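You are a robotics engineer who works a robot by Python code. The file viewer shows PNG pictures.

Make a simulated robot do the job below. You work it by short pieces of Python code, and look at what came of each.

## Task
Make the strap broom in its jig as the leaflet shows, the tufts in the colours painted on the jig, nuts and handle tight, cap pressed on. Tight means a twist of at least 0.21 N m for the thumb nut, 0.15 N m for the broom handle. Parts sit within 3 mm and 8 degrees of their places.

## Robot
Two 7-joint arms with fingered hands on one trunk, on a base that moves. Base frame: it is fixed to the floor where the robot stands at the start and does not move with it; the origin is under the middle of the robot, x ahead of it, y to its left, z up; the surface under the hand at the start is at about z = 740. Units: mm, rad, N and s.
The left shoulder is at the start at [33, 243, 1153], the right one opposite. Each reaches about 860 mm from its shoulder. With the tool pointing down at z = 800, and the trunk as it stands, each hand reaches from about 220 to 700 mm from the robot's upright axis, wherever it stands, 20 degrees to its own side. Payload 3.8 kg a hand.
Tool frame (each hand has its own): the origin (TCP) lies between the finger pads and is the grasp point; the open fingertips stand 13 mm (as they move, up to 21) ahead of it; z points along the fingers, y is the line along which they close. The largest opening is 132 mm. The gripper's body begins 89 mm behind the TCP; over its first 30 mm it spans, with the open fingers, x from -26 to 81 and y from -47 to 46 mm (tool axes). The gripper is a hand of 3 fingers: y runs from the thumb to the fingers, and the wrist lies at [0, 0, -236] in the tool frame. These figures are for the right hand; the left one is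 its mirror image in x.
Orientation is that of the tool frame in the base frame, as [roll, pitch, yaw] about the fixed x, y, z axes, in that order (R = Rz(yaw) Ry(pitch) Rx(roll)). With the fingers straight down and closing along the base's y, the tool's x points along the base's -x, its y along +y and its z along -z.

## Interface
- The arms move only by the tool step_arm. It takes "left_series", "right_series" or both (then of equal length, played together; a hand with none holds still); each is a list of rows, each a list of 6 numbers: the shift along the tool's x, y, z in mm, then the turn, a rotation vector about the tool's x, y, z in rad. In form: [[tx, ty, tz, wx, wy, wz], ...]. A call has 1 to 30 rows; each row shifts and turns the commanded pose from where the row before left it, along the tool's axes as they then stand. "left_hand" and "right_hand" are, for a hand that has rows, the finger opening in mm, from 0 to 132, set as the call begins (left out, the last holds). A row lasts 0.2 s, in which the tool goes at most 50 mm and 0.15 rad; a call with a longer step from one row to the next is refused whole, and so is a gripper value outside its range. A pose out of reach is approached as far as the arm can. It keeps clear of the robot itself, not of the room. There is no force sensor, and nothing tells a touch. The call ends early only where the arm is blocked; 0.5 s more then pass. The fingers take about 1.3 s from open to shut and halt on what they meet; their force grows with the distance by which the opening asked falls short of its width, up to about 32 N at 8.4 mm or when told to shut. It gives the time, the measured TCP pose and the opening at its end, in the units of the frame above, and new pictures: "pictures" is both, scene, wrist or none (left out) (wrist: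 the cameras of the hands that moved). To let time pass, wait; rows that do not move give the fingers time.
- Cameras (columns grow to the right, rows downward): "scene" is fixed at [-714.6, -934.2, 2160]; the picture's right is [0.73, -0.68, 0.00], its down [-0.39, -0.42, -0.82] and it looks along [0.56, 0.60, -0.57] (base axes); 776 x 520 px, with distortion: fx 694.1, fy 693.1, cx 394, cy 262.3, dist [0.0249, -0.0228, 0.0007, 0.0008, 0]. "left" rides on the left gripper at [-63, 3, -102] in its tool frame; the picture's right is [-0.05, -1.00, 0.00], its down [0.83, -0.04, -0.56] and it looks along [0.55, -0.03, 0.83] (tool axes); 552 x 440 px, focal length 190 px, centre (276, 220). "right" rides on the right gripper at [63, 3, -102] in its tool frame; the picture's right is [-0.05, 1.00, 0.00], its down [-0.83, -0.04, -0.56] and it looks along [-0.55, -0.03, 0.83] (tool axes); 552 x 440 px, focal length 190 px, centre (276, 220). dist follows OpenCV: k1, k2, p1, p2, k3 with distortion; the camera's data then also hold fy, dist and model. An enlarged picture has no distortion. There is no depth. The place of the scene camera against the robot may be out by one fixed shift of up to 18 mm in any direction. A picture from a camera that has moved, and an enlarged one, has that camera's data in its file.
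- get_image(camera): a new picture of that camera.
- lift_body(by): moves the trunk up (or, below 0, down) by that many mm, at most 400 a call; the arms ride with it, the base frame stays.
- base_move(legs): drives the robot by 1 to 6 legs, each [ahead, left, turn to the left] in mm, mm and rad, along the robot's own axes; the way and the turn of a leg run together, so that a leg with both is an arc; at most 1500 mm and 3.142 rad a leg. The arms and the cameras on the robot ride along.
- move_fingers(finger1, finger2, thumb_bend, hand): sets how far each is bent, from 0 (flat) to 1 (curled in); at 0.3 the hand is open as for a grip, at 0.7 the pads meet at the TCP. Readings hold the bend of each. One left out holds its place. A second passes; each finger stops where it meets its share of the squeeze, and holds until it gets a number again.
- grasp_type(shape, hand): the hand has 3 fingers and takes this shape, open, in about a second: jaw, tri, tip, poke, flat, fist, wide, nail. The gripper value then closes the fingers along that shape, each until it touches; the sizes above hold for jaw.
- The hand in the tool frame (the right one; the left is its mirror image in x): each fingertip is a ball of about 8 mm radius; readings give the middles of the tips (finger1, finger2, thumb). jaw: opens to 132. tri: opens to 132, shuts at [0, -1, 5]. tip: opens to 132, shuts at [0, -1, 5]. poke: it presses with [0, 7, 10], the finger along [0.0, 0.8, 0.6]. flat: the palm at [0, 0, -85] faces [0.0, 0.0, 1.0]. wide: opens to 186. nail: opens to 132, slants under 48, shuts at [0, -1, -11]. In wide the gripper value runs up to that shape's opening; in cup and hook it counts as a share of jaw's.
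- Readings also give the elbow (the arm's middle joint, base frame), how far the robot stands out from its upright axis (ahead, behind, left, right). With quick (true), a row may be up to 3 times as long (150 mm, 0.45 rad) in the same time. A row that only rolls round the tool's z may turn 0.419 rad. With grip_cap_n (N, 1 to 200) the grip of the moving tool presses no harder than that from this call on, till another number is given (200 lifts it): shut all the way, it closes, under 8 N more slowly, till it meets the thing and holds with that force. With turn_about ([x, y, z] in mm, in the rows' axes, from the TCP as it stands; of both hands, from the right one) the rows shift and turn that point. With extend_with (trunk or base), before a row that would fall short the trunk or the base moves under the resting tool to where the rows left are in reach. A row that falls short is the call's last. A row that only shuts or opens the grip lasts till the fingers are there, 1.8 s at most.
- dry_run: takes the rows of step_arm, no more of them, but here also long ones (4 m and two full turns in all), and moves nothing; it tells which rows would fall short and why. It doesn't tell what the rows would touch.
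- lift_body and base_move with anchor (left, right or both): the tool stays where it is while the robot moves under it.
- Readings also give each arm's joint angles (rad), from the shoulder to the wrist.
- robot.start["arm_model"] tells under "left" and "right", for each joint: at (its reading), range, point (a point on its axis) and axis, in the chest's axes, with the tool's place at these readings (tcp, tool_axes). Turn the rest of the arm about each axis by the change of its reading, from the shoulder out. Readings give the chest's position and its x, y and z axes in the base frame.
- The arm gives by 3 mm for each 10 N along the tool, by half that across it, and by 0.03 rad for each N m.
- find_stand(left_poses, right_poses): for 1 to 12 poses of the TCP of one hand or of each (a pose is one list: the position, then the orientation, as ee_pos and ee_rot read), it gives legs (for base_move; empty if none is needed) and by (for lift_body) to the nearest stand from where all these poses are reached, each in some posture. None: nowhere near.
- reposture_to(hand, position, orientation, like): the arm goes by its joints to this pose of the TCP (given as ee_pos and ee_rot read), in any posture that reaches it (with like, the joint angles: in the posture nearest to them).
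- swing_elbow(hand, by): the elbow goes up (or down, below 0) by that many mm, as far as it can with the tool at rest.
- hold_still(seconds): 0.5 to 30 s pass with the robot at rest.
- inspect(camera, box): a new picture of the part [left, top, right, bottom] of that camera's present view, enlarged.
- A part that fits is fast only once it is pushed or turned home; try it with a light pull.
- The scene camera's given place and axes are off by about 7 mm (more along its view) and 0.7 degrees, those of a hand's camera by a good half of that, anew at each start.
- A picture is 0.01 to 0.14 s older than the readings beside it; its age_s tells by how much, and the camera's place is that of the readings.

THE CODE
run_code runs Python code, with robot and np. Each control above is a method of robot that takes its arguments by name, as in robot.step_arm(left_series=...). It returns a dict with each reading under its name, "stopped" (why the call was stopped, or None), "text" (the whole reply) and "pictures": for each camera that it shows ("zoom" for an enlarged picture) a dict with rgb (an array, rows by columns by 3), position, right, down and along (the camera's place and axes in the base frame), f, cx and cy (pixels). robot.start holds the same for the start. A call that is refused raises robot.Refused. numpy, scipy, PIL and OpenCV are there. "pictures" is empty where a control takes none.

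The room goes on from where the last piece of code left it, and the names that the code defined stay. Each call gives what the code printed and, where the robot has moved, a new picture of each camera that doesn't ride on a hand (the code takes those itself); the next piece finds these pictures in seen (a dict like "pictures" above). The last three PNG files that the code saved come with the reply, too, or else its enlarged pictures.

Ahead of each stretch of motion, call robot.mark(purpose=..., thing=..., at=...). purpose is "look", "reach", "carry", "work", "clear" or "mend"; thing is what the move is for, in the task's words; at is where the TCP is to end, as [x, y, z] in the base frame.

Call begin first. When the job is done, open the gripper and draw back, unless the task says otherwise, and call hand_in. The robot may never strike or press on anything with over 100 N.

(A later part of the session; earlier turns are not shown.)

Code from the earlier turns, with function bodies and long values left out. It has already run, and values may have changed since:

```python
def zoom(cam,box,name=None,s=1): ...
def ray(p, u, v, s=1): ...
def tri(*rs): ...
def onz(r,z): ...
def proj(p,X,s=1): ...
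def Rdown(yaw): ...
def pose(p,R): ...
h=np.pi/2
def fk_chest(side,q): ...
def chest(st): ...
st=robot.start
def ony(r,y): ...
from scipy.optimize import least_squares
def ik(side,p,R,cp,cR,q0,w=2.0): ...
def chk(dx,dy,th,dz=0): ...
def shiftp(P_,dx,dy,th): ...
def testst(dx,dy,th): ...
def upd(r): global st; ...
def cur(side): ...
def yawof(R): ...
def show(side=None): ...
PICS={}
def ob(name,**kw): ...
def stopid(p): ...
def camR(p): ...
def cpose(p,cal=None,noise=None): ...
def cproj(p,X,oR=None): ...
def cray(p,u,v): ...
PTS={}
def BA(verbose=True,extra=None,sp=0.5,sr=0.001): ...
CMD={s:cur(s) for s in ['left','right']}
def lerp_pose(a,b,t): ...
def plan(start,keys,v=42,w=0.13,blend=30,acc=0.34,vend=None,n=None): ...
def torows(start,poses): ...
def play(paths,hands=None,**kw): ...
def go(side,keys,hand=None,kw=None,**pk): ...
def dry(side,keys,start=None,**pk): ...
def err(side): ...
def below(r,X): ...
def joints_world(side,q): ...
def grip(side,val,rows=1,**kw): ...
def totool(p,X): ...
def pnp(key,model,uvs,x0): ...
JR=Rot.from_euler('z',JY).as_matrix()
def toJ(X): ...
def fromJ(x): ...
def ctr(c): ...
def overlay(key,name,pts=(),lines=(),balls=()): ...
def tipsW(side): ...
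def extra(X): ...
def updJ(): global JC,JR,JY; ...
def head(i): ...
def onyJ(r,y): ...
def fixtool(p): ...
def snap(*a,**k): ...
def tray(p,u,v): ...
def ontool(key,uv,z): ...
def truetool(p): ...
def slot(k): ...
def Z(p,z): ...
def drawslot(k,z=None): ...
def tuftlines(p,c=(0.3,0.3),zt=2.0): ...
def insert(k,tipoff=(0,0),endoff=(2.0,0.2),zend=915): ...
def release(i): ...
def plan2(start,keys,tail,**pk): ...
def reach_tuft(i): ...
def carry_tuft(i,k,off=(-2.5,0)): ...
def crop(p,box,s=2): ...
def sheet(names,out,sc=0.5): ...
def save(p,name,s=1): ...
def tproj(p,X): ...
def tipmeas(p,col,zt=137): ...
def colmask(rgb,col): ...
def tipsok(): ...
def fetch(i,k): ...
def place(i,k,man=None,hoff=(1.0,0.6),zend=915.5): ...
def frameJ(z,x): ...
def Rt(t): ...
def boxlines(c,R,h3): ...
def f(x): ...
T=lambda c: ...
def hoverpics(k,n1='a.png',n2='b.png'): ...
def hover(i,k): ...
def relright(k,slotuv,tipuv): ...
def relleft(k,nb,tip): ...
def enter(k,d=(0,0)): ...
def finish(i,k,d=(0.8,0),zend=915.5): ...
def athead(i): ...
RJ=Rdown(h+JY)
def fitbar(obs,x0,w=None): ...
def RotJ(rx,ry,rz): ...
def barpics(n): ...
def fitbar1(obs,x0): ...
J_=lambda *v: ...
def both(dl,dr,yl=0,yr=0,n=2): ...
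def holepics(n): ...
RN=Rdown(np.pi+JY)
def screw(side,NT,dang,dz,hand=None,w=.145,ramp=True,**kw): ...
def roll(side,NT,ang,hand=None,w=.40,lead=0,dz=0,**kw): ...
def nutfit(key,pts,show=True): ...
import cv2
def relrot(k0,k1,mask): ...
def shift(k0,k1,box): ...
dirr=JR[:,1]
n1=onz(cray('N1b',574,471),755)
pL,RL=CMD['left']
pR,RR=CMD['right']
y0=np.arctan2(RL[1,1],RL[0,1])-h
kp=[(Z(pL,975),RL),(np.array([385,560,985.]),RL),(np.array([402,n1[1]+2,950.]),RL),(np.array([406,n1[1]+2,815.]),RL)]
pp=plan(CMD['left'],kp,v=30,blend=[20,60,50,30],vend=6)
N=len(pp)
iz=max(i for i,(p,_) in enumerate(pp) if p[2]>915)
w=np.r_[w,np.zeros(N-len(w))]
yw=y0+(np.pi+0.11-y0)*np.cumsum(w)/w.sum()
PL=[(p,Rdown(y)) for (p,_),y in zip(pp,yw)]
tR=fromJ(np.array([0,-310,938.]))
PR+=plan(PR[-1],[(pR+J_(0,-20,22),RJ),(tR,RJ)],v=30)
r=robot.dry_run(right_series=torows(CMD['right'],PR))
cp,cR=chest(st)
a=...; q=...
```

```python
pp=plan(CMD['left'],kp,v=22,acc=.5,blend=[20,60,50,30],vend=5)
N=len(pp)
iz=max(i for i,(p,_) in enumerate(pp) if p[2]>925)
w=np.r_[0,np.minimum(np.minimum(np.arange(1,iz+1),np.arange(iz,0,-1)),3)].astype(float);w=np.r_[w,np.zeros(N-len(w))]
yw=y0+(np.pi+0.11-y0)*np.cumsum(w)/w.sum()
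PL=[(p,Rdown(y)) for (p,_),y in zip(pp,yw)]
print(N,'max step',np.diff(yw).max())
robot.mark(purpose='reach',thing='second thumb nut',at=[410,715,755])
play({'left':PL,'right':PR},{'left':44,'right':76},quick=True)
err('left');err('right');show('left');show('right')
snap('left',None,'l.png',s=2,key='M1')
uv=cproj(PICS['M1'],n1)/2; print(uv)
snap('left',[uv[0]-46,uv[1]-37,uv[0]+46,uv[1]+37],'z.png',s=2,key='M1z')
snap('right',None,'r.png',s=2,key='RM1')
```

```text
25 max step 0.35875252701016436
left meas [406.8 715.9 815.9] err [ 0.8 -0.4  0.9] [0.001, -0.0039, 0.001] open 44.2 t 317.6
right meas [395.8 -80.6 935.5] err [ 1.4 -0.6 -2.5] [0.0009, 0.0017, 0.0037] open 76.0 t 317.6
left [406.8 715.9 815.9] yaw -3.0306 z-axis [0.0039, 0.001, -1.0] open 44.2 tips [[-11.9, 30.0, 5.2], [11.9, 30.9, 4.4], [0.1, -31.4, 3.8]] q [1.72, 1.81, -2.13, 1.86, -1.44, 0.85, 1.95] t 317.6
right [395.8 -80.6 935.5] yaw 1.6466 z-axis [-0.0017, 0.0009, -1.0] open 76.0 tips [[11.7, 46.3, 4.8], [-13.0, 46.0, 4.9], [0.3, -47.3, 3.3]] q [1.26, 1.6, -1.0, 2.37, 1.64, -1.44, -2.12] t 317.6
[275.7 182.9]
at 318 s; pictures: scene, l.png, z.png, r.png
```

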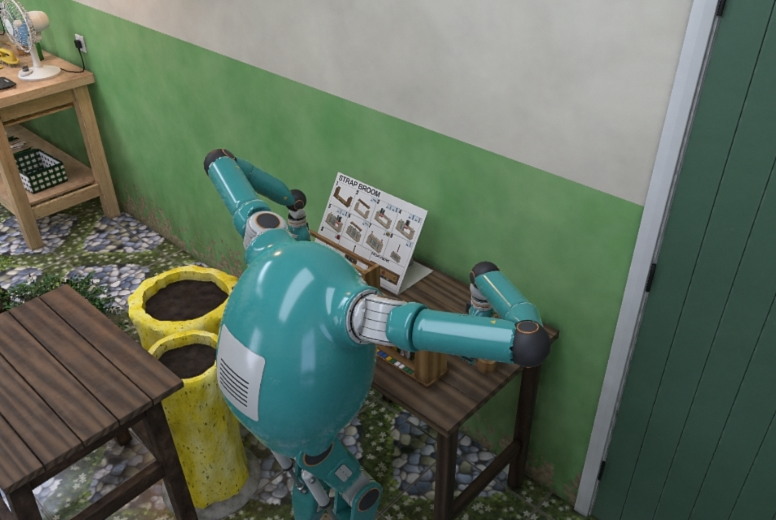

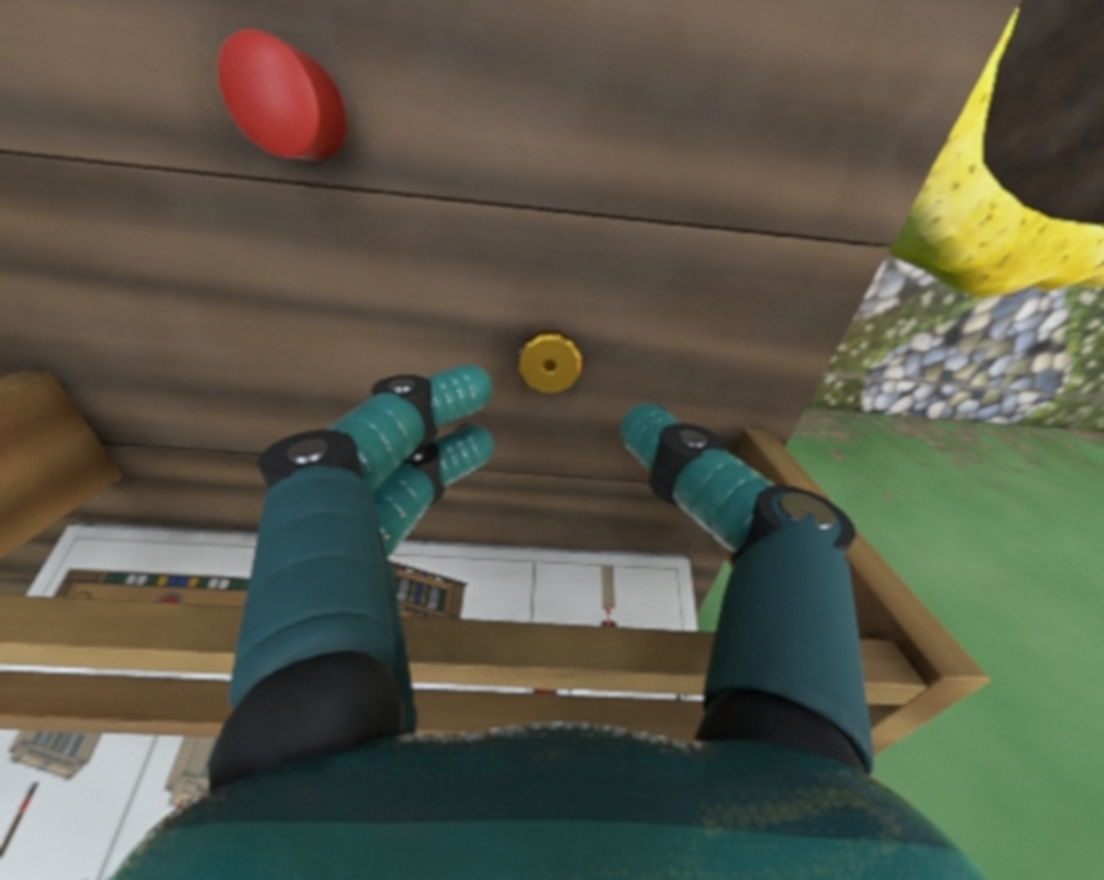

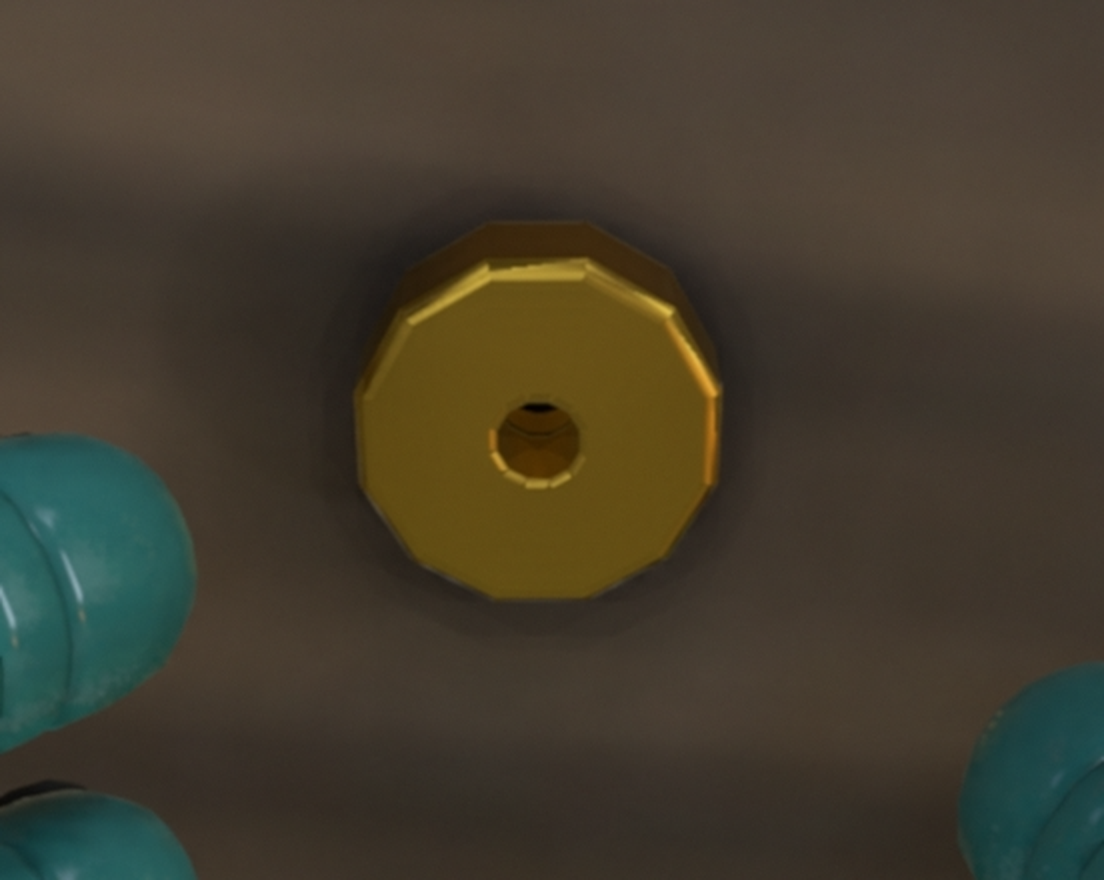

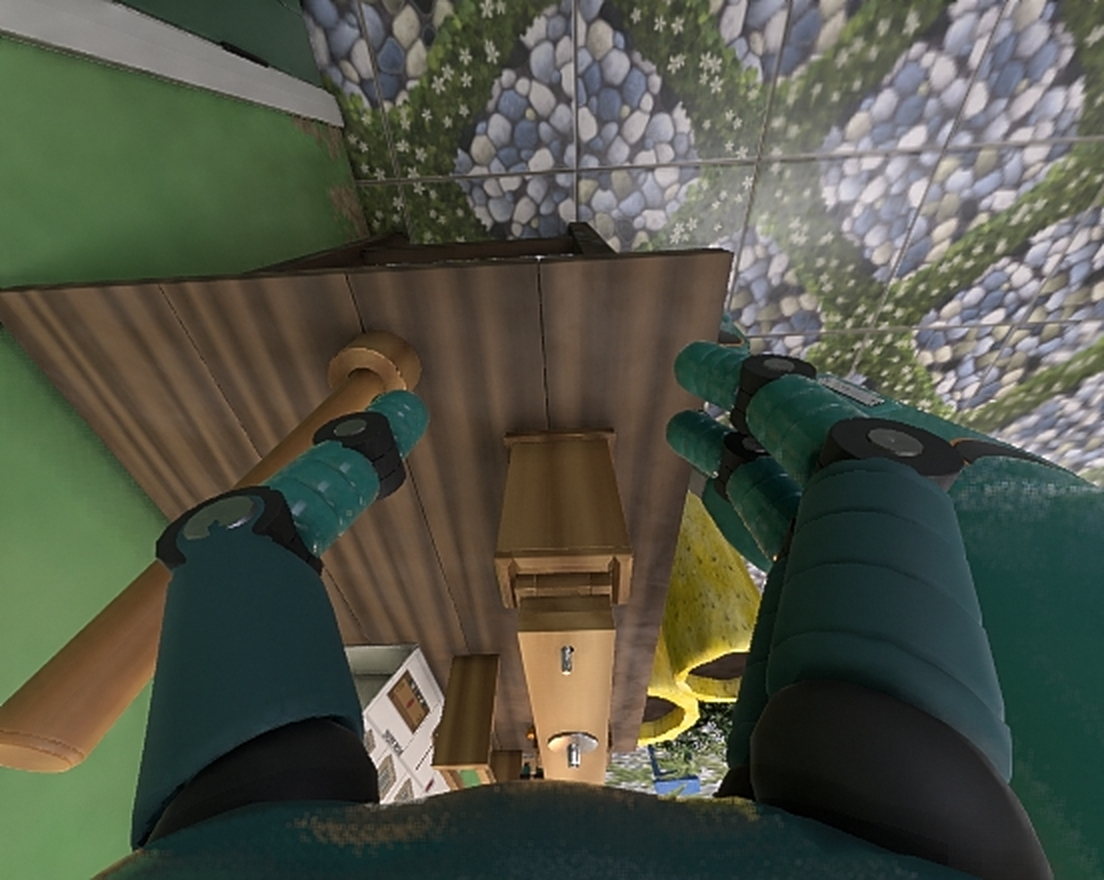

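```python
P=PICS['M1z'];print('tp',P['tp'])
for z in (754,755,756):
    c=onz(cray('M1z',538,442),z);a=onz(cray('M1z',356,436),z-1);b=onz(cray('M1z',720,440),z-1);print(np.round(c,1),round(np.linalg.norm(a-b),2))
print('tool',ontool('M1z',(538,442),P['tp'][2]-755.3))
for uv in [(420,662),(700,673),(100,646)]: print('rail',np.round(onz(cray('M1',*uv),871),1))
snap('left',[100,8,190,88],'c.png',s=2,key='C2z')
snap('right',[245,290,325,380],'r.png',s=2,key='RM1z')
```

```text
tp [407.7 716.8 815.8]
[410.8 713.9 754. ] 29.06
[410.4 713.8 755. ] 28.89
[410.  713.8 756. ] 28.72
tool [ 2.   3.4 60.5]
rail [450.9 685.9 871. ]
rail [444.2 762.  871. ]
rail [456.2 605.4 871. ]
at 318 s; pictures: c.png, r.png
```

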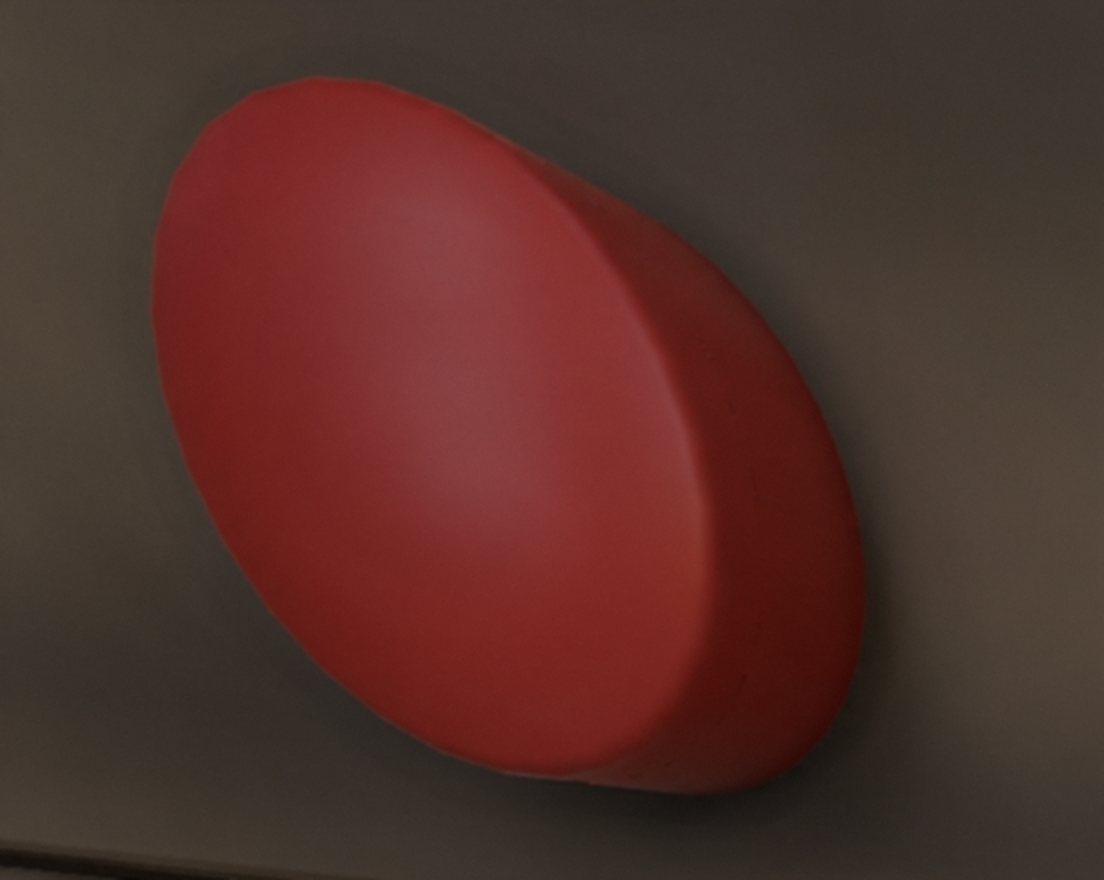

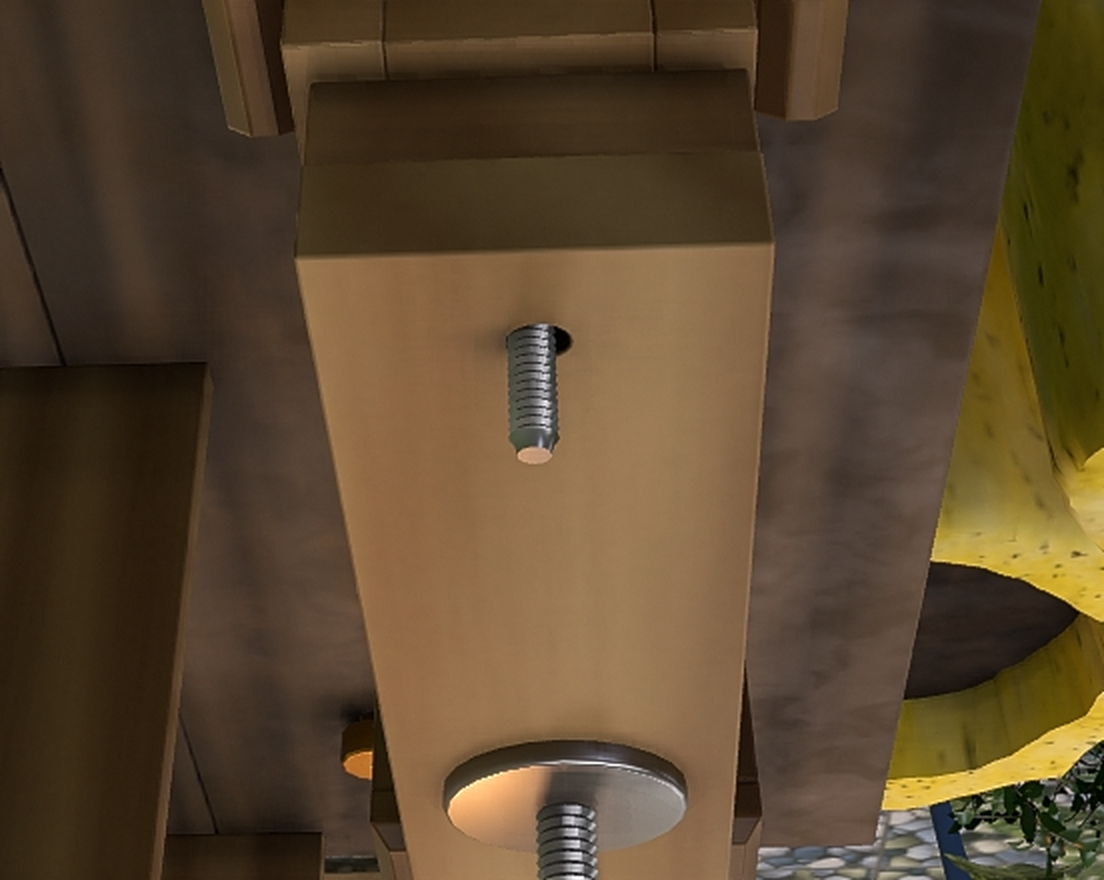

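```python
p,R=CMD['left'];tgt=p+R@np.array([1.6,0.4,59.5]);RN4=Rdown(np.pi+0.10)
robot.mark(purpose='reach',thing='second thumb nut',at=[float(x) for x in tgt])
go('left',[(Z(tgt,785),RN4),(tgt,RN4)],v=20,acc=.5,vend=3,blend=15)
err('left');show('left')
snap('left',[200,150,350,270],'z.png',s=2,key='M2z')
```

```text
left meas [409.5 716.1 755.6] err [ 1.9 -0.   0.1] [0.0019, -0.0028, 0.0] open 44.2 t 319.0
left [409.5 716.1 755.6] yaw -3.0416 z-axis [0.0028, 0.0019, -1.0] open 44.2 tips [[-11.9, 30.0, 5.2], [11.9, 30.9, 4.4], [0.1, -31.4, 3.8]] q [1.58, 1.66, -2.15, 1.76, -1.44, 0.67, 1.97] t 319.0
at 319 s; pictures: scene, z.png
```

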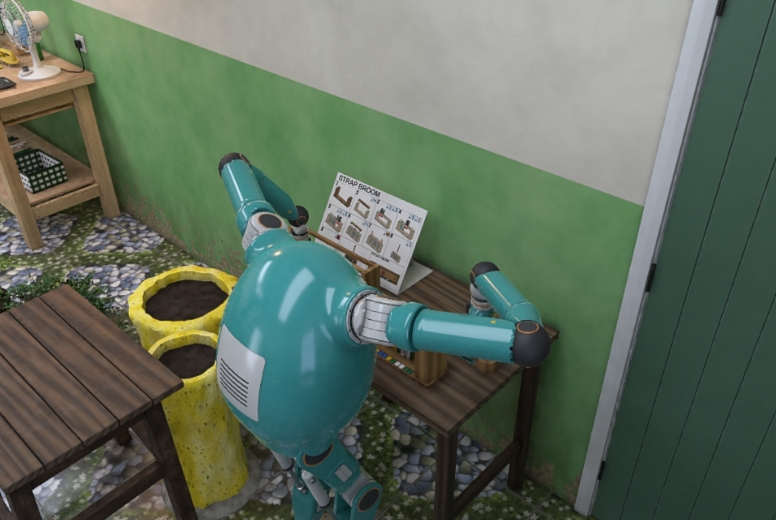

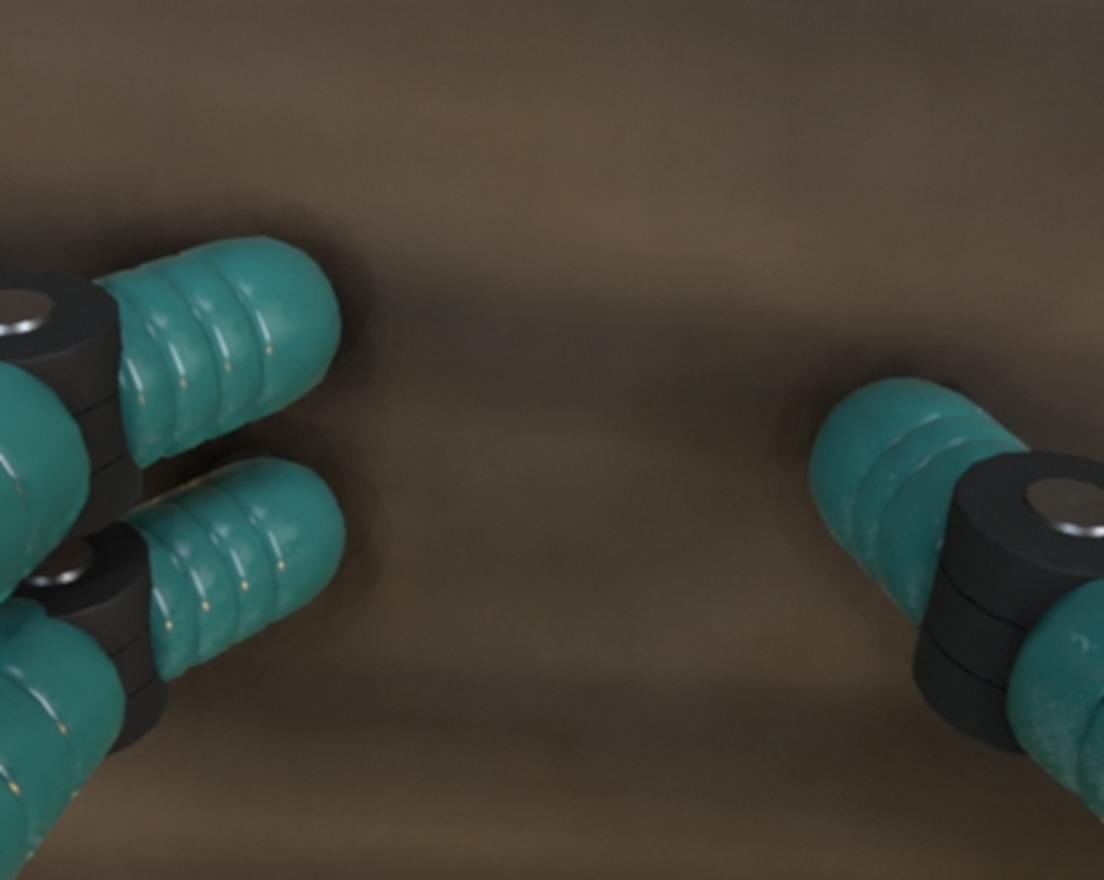

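```python
snap('left',None,'l.png',s=2,key='M2')
snap('right',None,'r.png',s=2,key='RM2')
snap('scene',None,'s.png',s=2,key='S_c')
```

```text
at 319 s; pictures: l.png, r.png, s.png
```

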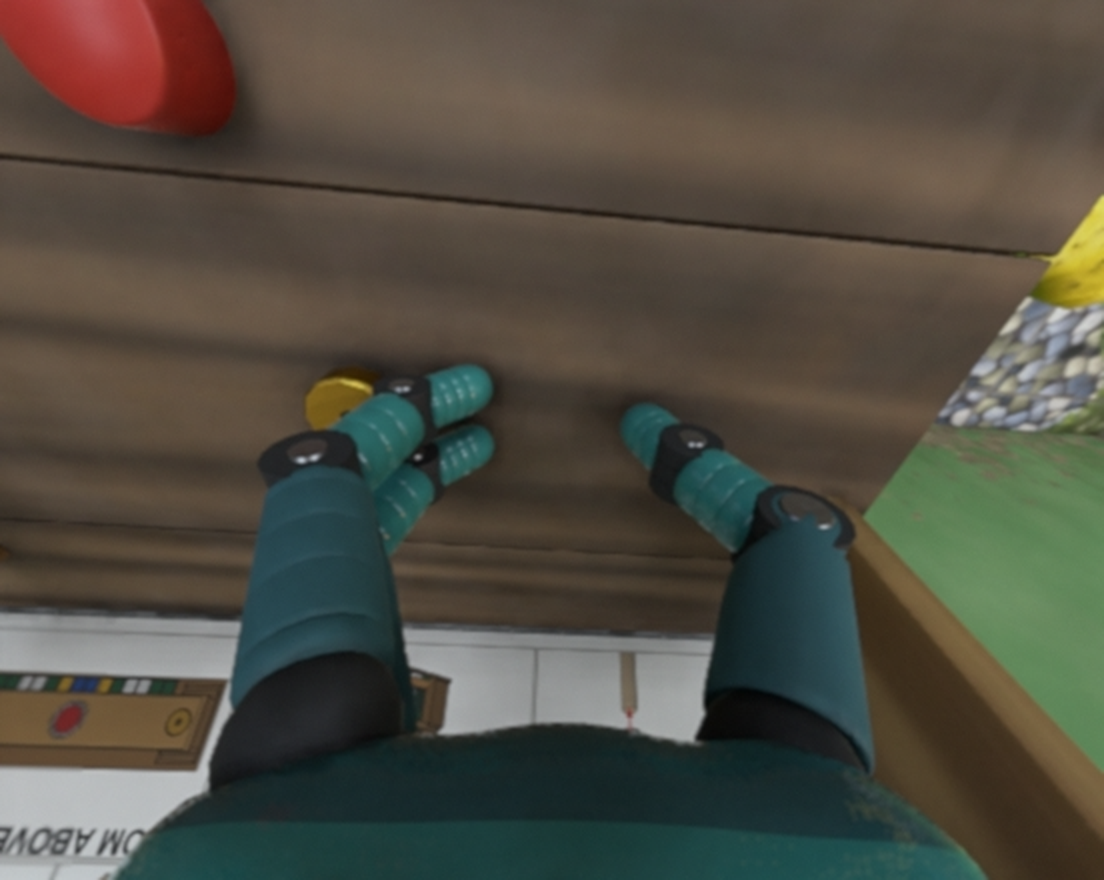

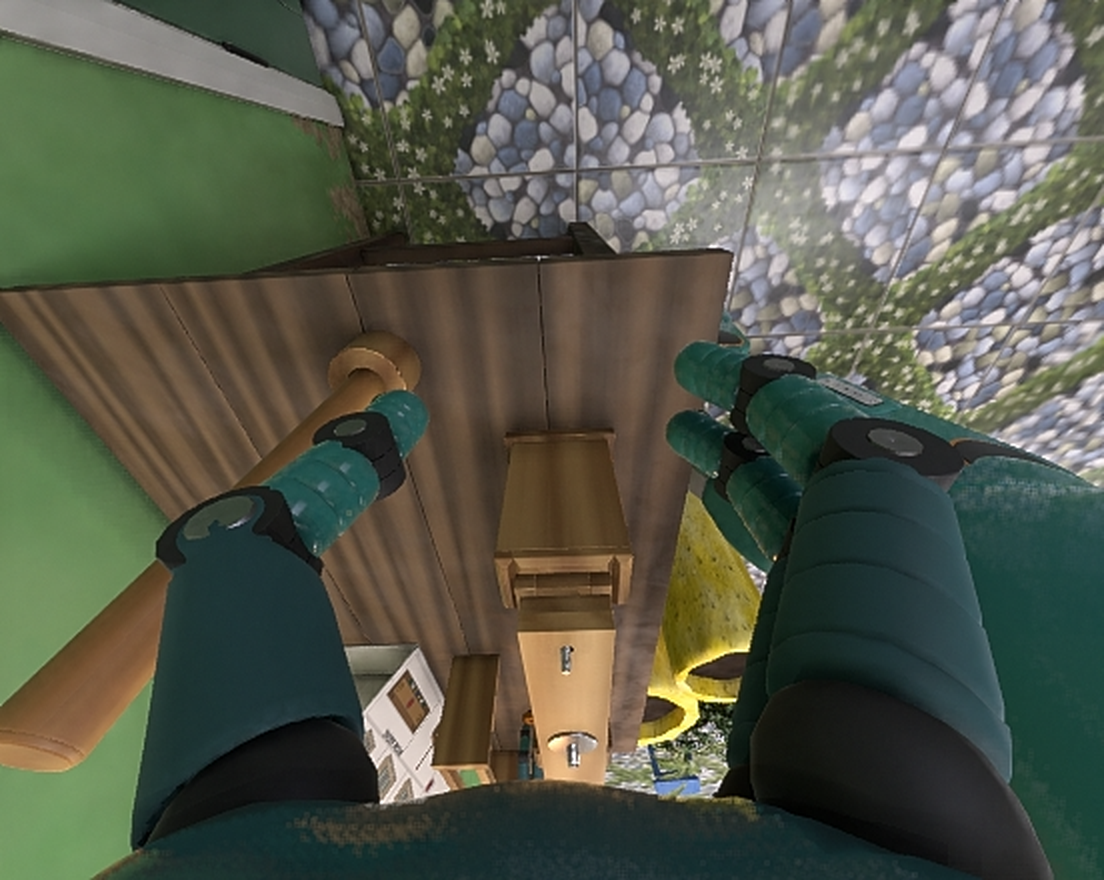

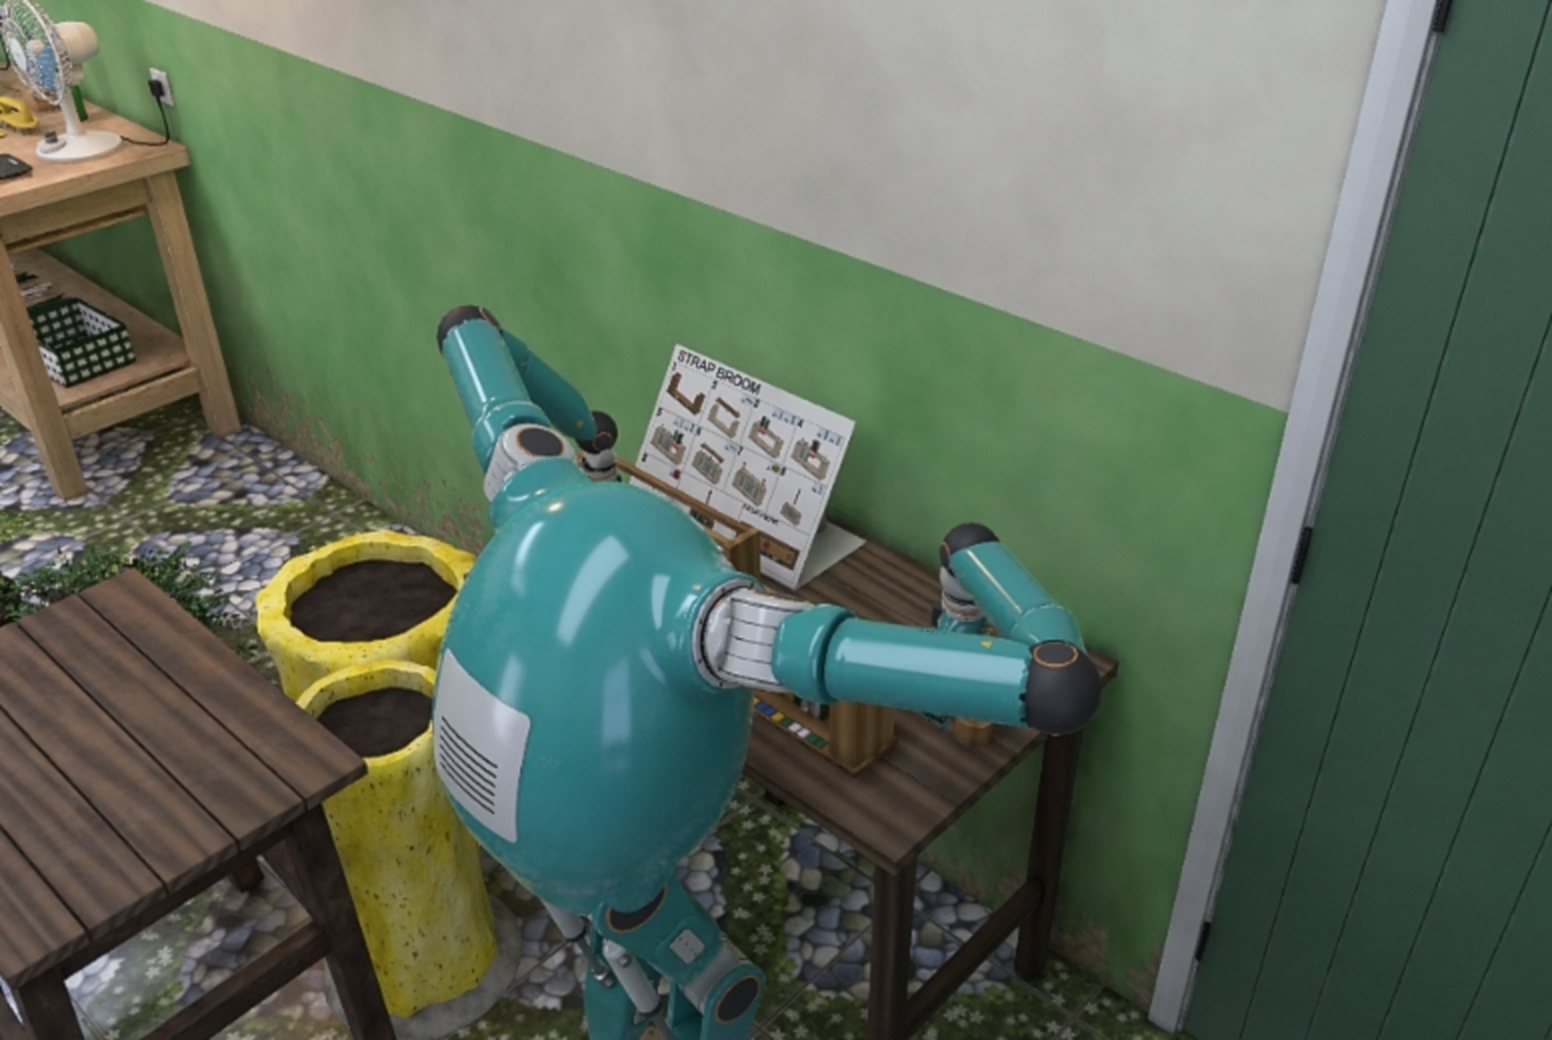

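```python
snap('left',[140,170,220,234],'z.png',s=2,key='M2b')
print(onz(cray('M2',348,412),755))
```

```text
[413.8 647.2 755. ]
at 319 s; pictures: z.png
```

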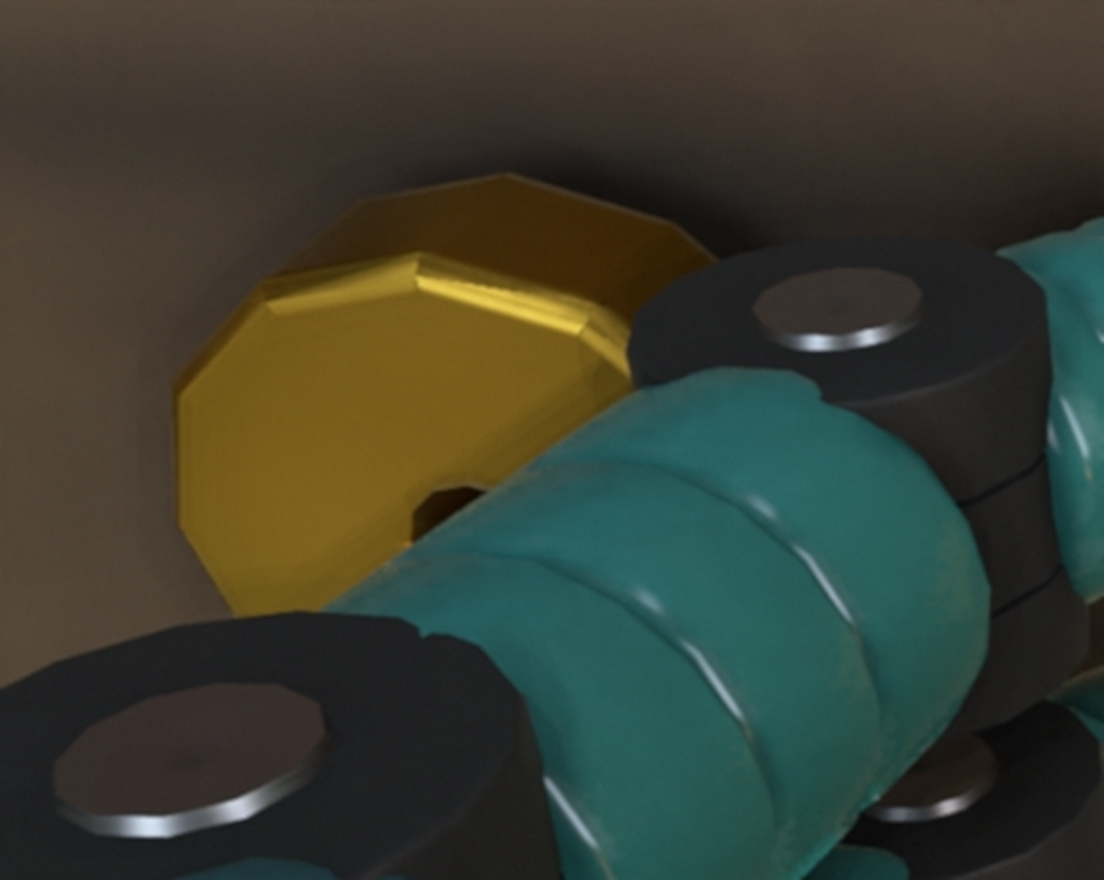

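```python
pts=[(0,(181,518)),(1,(183,402)),(2,(271,308)),(3,(417,289)),(4,(578,334))]
for sg in (1,-1): x=nutfit('M2b',[(sg*k,uv) for k,uv in pts])
for z in (754.5,755.5):
    X=np.array([onz(cray('M2b',*uv),z) for _,uv in pts])
    r=least_squares(lambda c:np.hypot(X[:,0]-c[0],X[:,1]-c[1])-14,[413,647]);print(z,r.x,np.round(np.degrees(np.arctan2(X[:,1]-r.x[1],X[:,0]-r.x[0]))%30,1),'hole',onz(cray('M2b',478,545),z))
print(PICS['M2b']['tp'])
```

```text
M2b centre [ 1.2 71.   3.8] phase tool 2.8 world 3.1 rms 3.32
M2b centre [  8.4 110.3  53.1] phase tool 11.3 world 24.6 rms 119.57
754.5 [417.5 647.2] [0.8 3.5 2.9 4.1 5. ] hole [417.  647.1 754.5]
755.5 [416.9 647.8] [0.3 3.2 2.9 4.4 5.6] hole [416.3 647.6 755.5]
[410.6 716.  755.6]
at 319 s; pictures: none, as the robot has not moved
```

```python
p,R=CMD['left'];tgt=p+[5.8,-65.4,0];RN4=Rdown(np.pi+0.11)
robot.mark(purpose='mend',thing='second thumb nut',at=[float(x) for x in tgt])
go('left',[(p+[-1,0,28],R),(tgt+[-2,0,28],RN4),(tgt,RN4)],v=20,acc=.5,vend=3,blend=10)
err('left');show('left')
snap('left',[200,150,350,270],'z.png',s=2,key='M3z')
```

```text
left meas [414.9 651.6 756.5] err [1.5 0.9 1. ] [0.0011, -0.0049, 0.003] open 44.2 t 321.1
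left [414.9 651.6 756.5] yaw -3.0286 z-axis [0.0049, 0.0012, -1.0] open 44.2 tips [[-11.9, 30.0, 5.2], [11.9, 30.9, 4.4], [0.1, -31.4, 3.8]] q [1.64, 1.61, -2.15, 1.92, -1.63, 0.7, 2.29] t 321.1
at 321 s; pictures: scene, z.png
```

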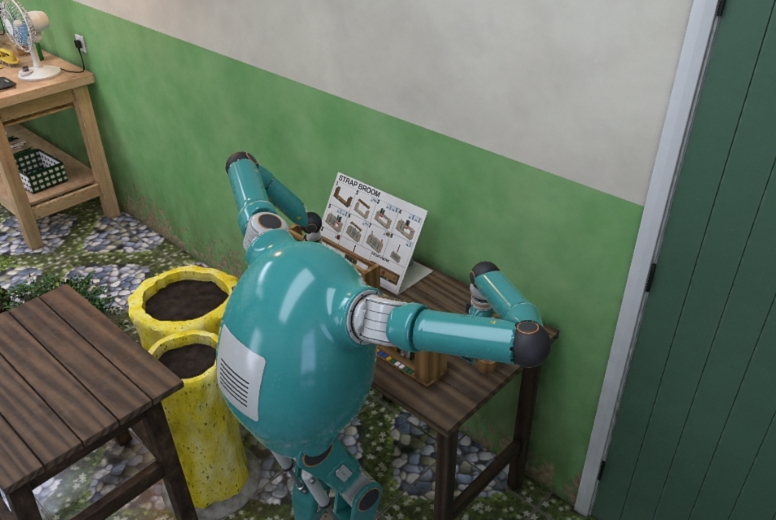

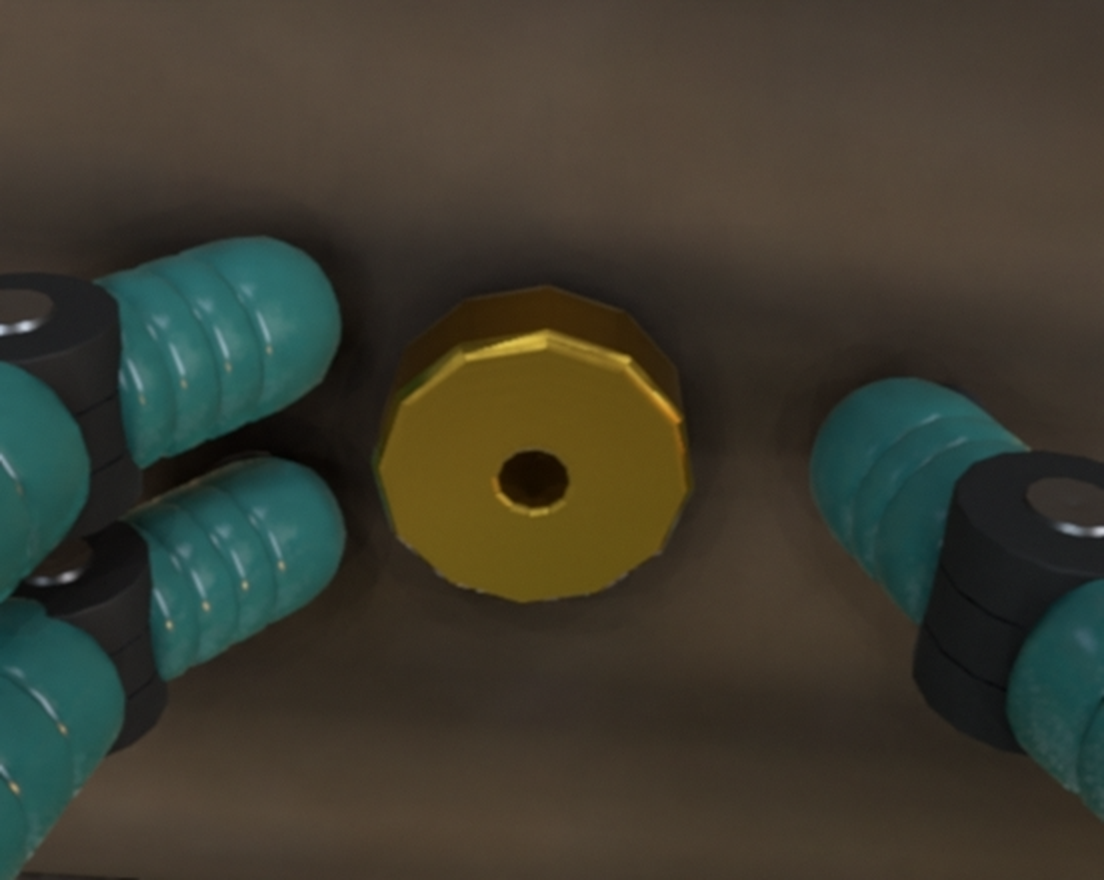

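```python
pts=[(0,(545,347)),(1,(624,367)),(2,(674,421)),(3,(685,488)),(6,(528,598)),(9,(382,470)),(10,(404,403)),(11,(468,359))]
x=nutfit('M3z',pts)
p,R=CMD['left'];t=p+R@np.array([0.9,1.4,1.4])
robot.mark(purpose='reach',thing='second thumb nut',at=[float(v) for v in t])
play({'left':[(p+(t-p)*.6,R),(t,R)]})
grip('left',20,grip_cap_n=16)
err('left');show('left')
snap('left',[200,150,350,270],'z0.png',s=1,key='M4z')
robot.mark(purpose='carry',thing='second thumb nut',at=[382,89,945])
p,R=CMD['left']
go('left',[(p+[-6,0,45],R)],v=14,acc=.4,vend=8)
err('left');show('left')
snap('left',[200,150,350,270],'z.png',s=2,key='M5z')
```

```text
M3z centre [1.4 4.4 2.8] phase tool 1.1 world 5.2 rms 2.32
left meas [415.3 650.7 754.9] err [0.8 1.3 0.8] [0.0011, -0.0049, 0.001] open 24.3 t 323.1
left [415.3 650.7 754.9] yaw -3.0306 z-axis [0.0049, 0.0011, -1.0] open 24.3 tips [[-12.1, 18.8, 4.8], [12.0, 18.6, 5.4], [0.5, -19.4, 3.1]] q [1.64, 1.6, -2.15, 1.91, -1.63, 0.7, 2.29] t 323.1
left meas [408.8 649.8 800.8] err [0.3 0.4 1.7] [0.0011, -0.0049, 0.001] open 24.4 t 324.6
left [408.8 649.8 800.8] yaw -3.0306 z-axis [0.0049, 0.0011, -1.0] open 24.4 tips [[-12.4, 18.4, 4.4], [12.0, 18.6, 5.4], [0.5, -19.4, 3.1]] q [1.71, 1.72, -2.11, 2.0, -1.6, 0.83, 2.26] t 324.6
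at 325 s; pictures: scene, z0.png, z.png
```

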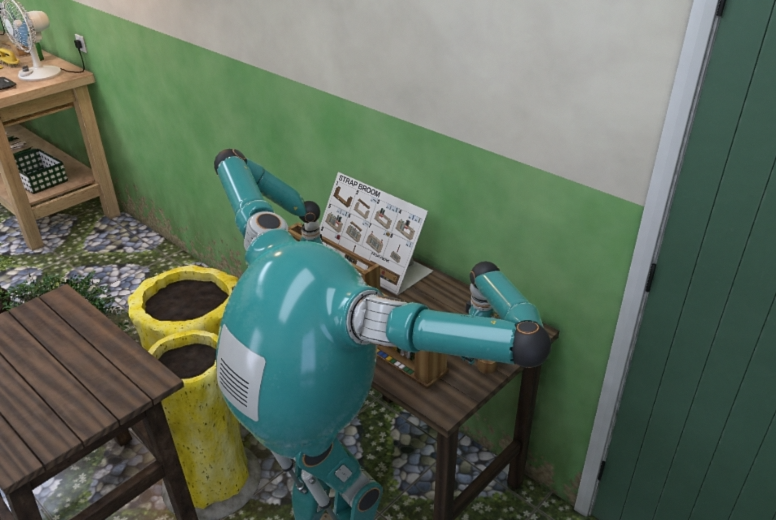

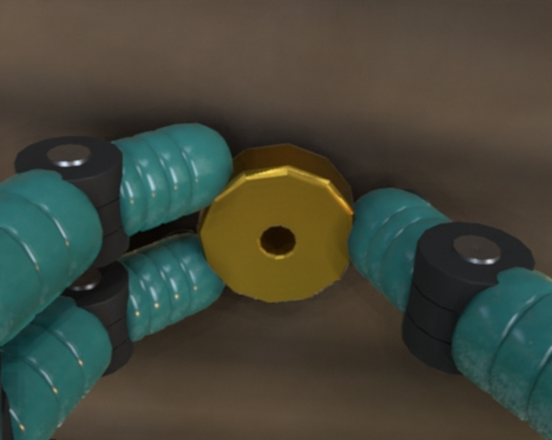

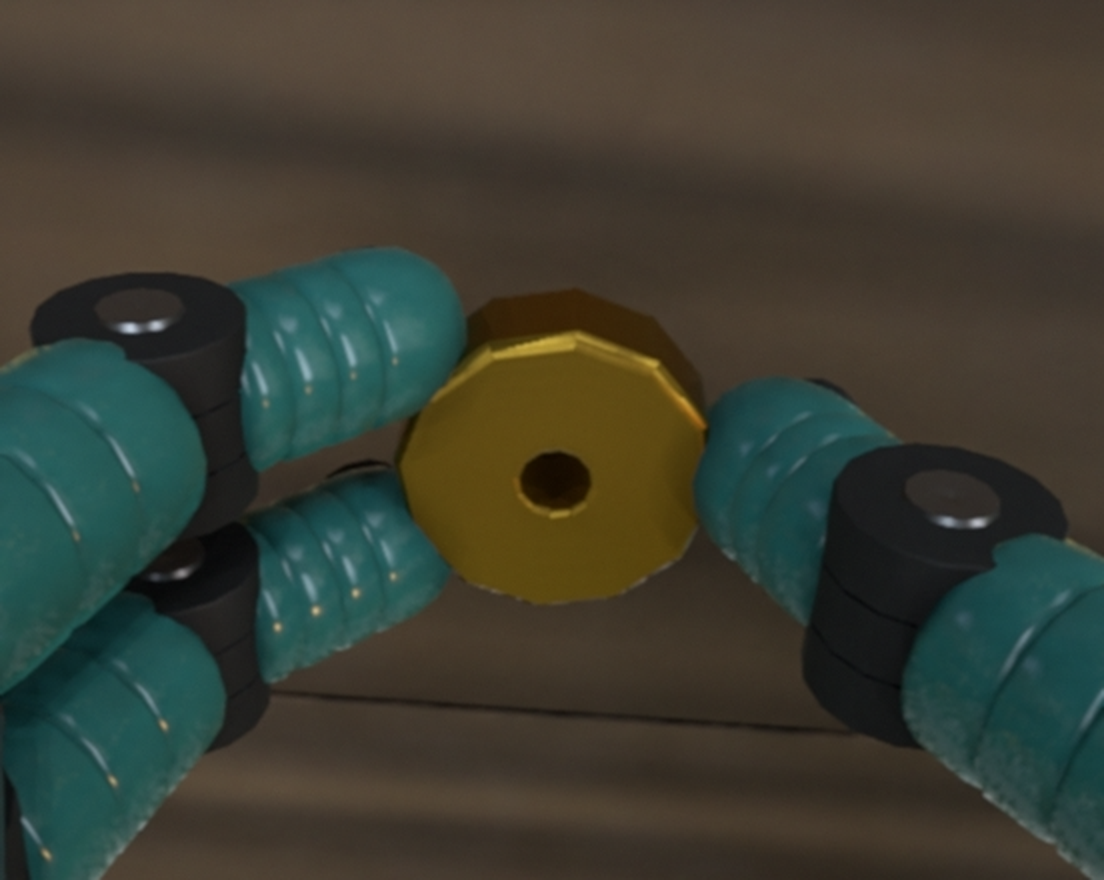

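```python
x=nutfit('M5z',[(0,(575,348)),(1,(650,376)),(5,(619,589)),(6,(539,601)),(9,(403,465)),(10,(433,398)),(11,(496,359))])
NT=np.r_[x[:2],0];print(ontool('M5z',(554,484),1.3))
sr=onyJ(cray('RM1z',534,455),-140.3);print('stud J',sr,fromJ(sr))
SR=fromJ(np.array([sr[0],-140.3,929.6]))
cp,cR=chest(st)
for yaw in (2.3,):
    RS=Rdown(yaw);tg=Z(SR-RS@NT,985)
    keys=[(np.array([395,625,940.]),RN),(np.array([375,480,990.]),Rdown(2.9)),(np.array([378,200,990.]),Rdown(2.4)),(tg,RS)]
    q=st['left_joint angles']
    for p,R in plan(CMD['left'],keys,v=42,blend=50)[::3]+[keys[-1],(Z(tg,934),RS)]:
        q,a,b=ik('left',p,R,cp,cR,q); print(np.round(p),np.round(q,2),round(a,1),round(b,3))
dry('left',keys+[(Z(tg,934),RS)])
```

```text
M5z centre [1.6 2.4 3. ] phase tool 3.7 world 2.5 rms 3.53
[0.9 2.7 1.3]
stud J [   1.  -140.3  930.1] [383.2  89.3 930.1]
[407. 647. 812.] [ 1.7  1.8 -2.1  2.  -1.6  0.9  2.2] 0.0 0.0
[397. 626. 916.] [ 1.9  1.9 -1.9  2.2 -1.5  1.2  2.2] 0.0 0.0
[382. 527. 974.] [ 2.1  1.8 -1.8  2.4 -1.4  1.3  2.4] 0.0 0.0
[376. 410. 990.] [ 2.1  1.4 -1.7  2.5 -1.3  1.3  2.5] 0.0 0.0
[377. 291. 990.] [ 2.2  1.  -1.6  2.3 -1.3  1.2  2.6] 0.0 0.0
[380. 172. 989.] [ 2.2  0.6 -1.6  2.  -1.2  1.2  2.6] 0.0 0.0
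[384.  92. 985.] [ 2.2  0.4 -1.5  1.8 -1.2  1.3  2.5] 0.0 0.0
[384.  92. 985.] [ 2.2  0.4 -1.5  1.8 -1.2  1.3  2.5] 0.0 0.0
[384.  92. 934.] [ 2.2  0.3 -1.6  1.8 -1.3  1.2  2.5] 0.0 0.0
20 rows: every row is in reach
left fingertips at the last pose, as now bent (base frame): [[365.0, 89.0, 929.0], [381.0, 70.0, 929.0], [401.0, 104.0, 931.0]]
at 325 s; pictures: scene
```

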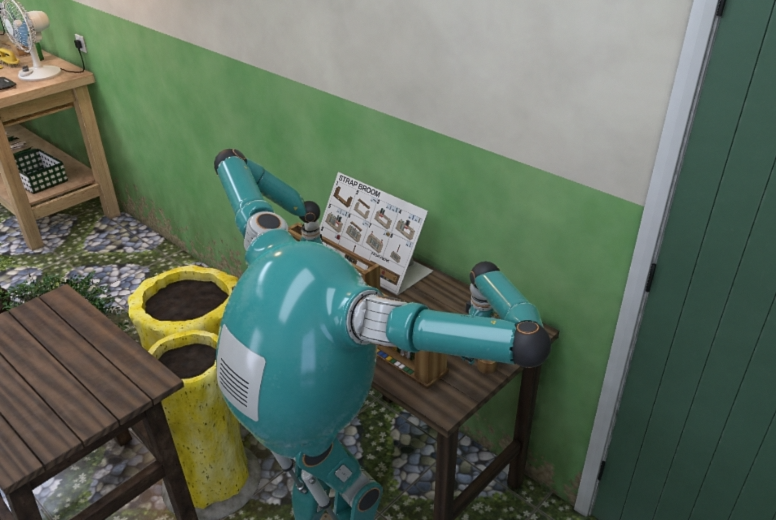

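```python
NT=np.array([1.1,2.6,0]);RS=Rdown(2.7);tg=Z(SR-RS@NT,985)
keys=[(np.array([395,625,940.]),RN),(np.array([375,480,990.]),Rdown(3.05)),(np.array([378,200,990.]),Rdown(2.75)),(tg,RS)]
robot.mark(purpose='carry',thing='second thumb nut',at=[float(v) for v in Z(tg,936)])
go('left',keys,v=42,blend=50,acc=.25,vend=4)
err('left');show('left');err('right')
snap('left',[200,130,350,250],'z.png',s=2,key='M6z')
snap('right',[245,290,325,380],'r.png',s=2,key='RM6z')
```

```text
left meas [387.1  90.6 984.3] err [ 3.8 -1.5 -0.7] [-0.0003, -0.0021, 0.0106] open 24.3 t 329.1
left [387.1  90.6 984.3] yaw 2.7106 z-axis [0.0021, -0.0003, -1.0] open 24.3 tips [[-11.9, 18.0, 3.7], [12.0, 18.6, 5.4], [0.5, -19.4, 3.1]] q [2.27, 0.39, -1.58, 1.75, -1.17, 1.24, 2.87] t 329.1
right meas [395.9 -80.6 935.5] err [ 1.5 -0.6 -2.5] [0.0009, 0.0017, 0.0037] open 76.0 t 329.1
at 329 s; pictures: scene, z.png, r.png
```

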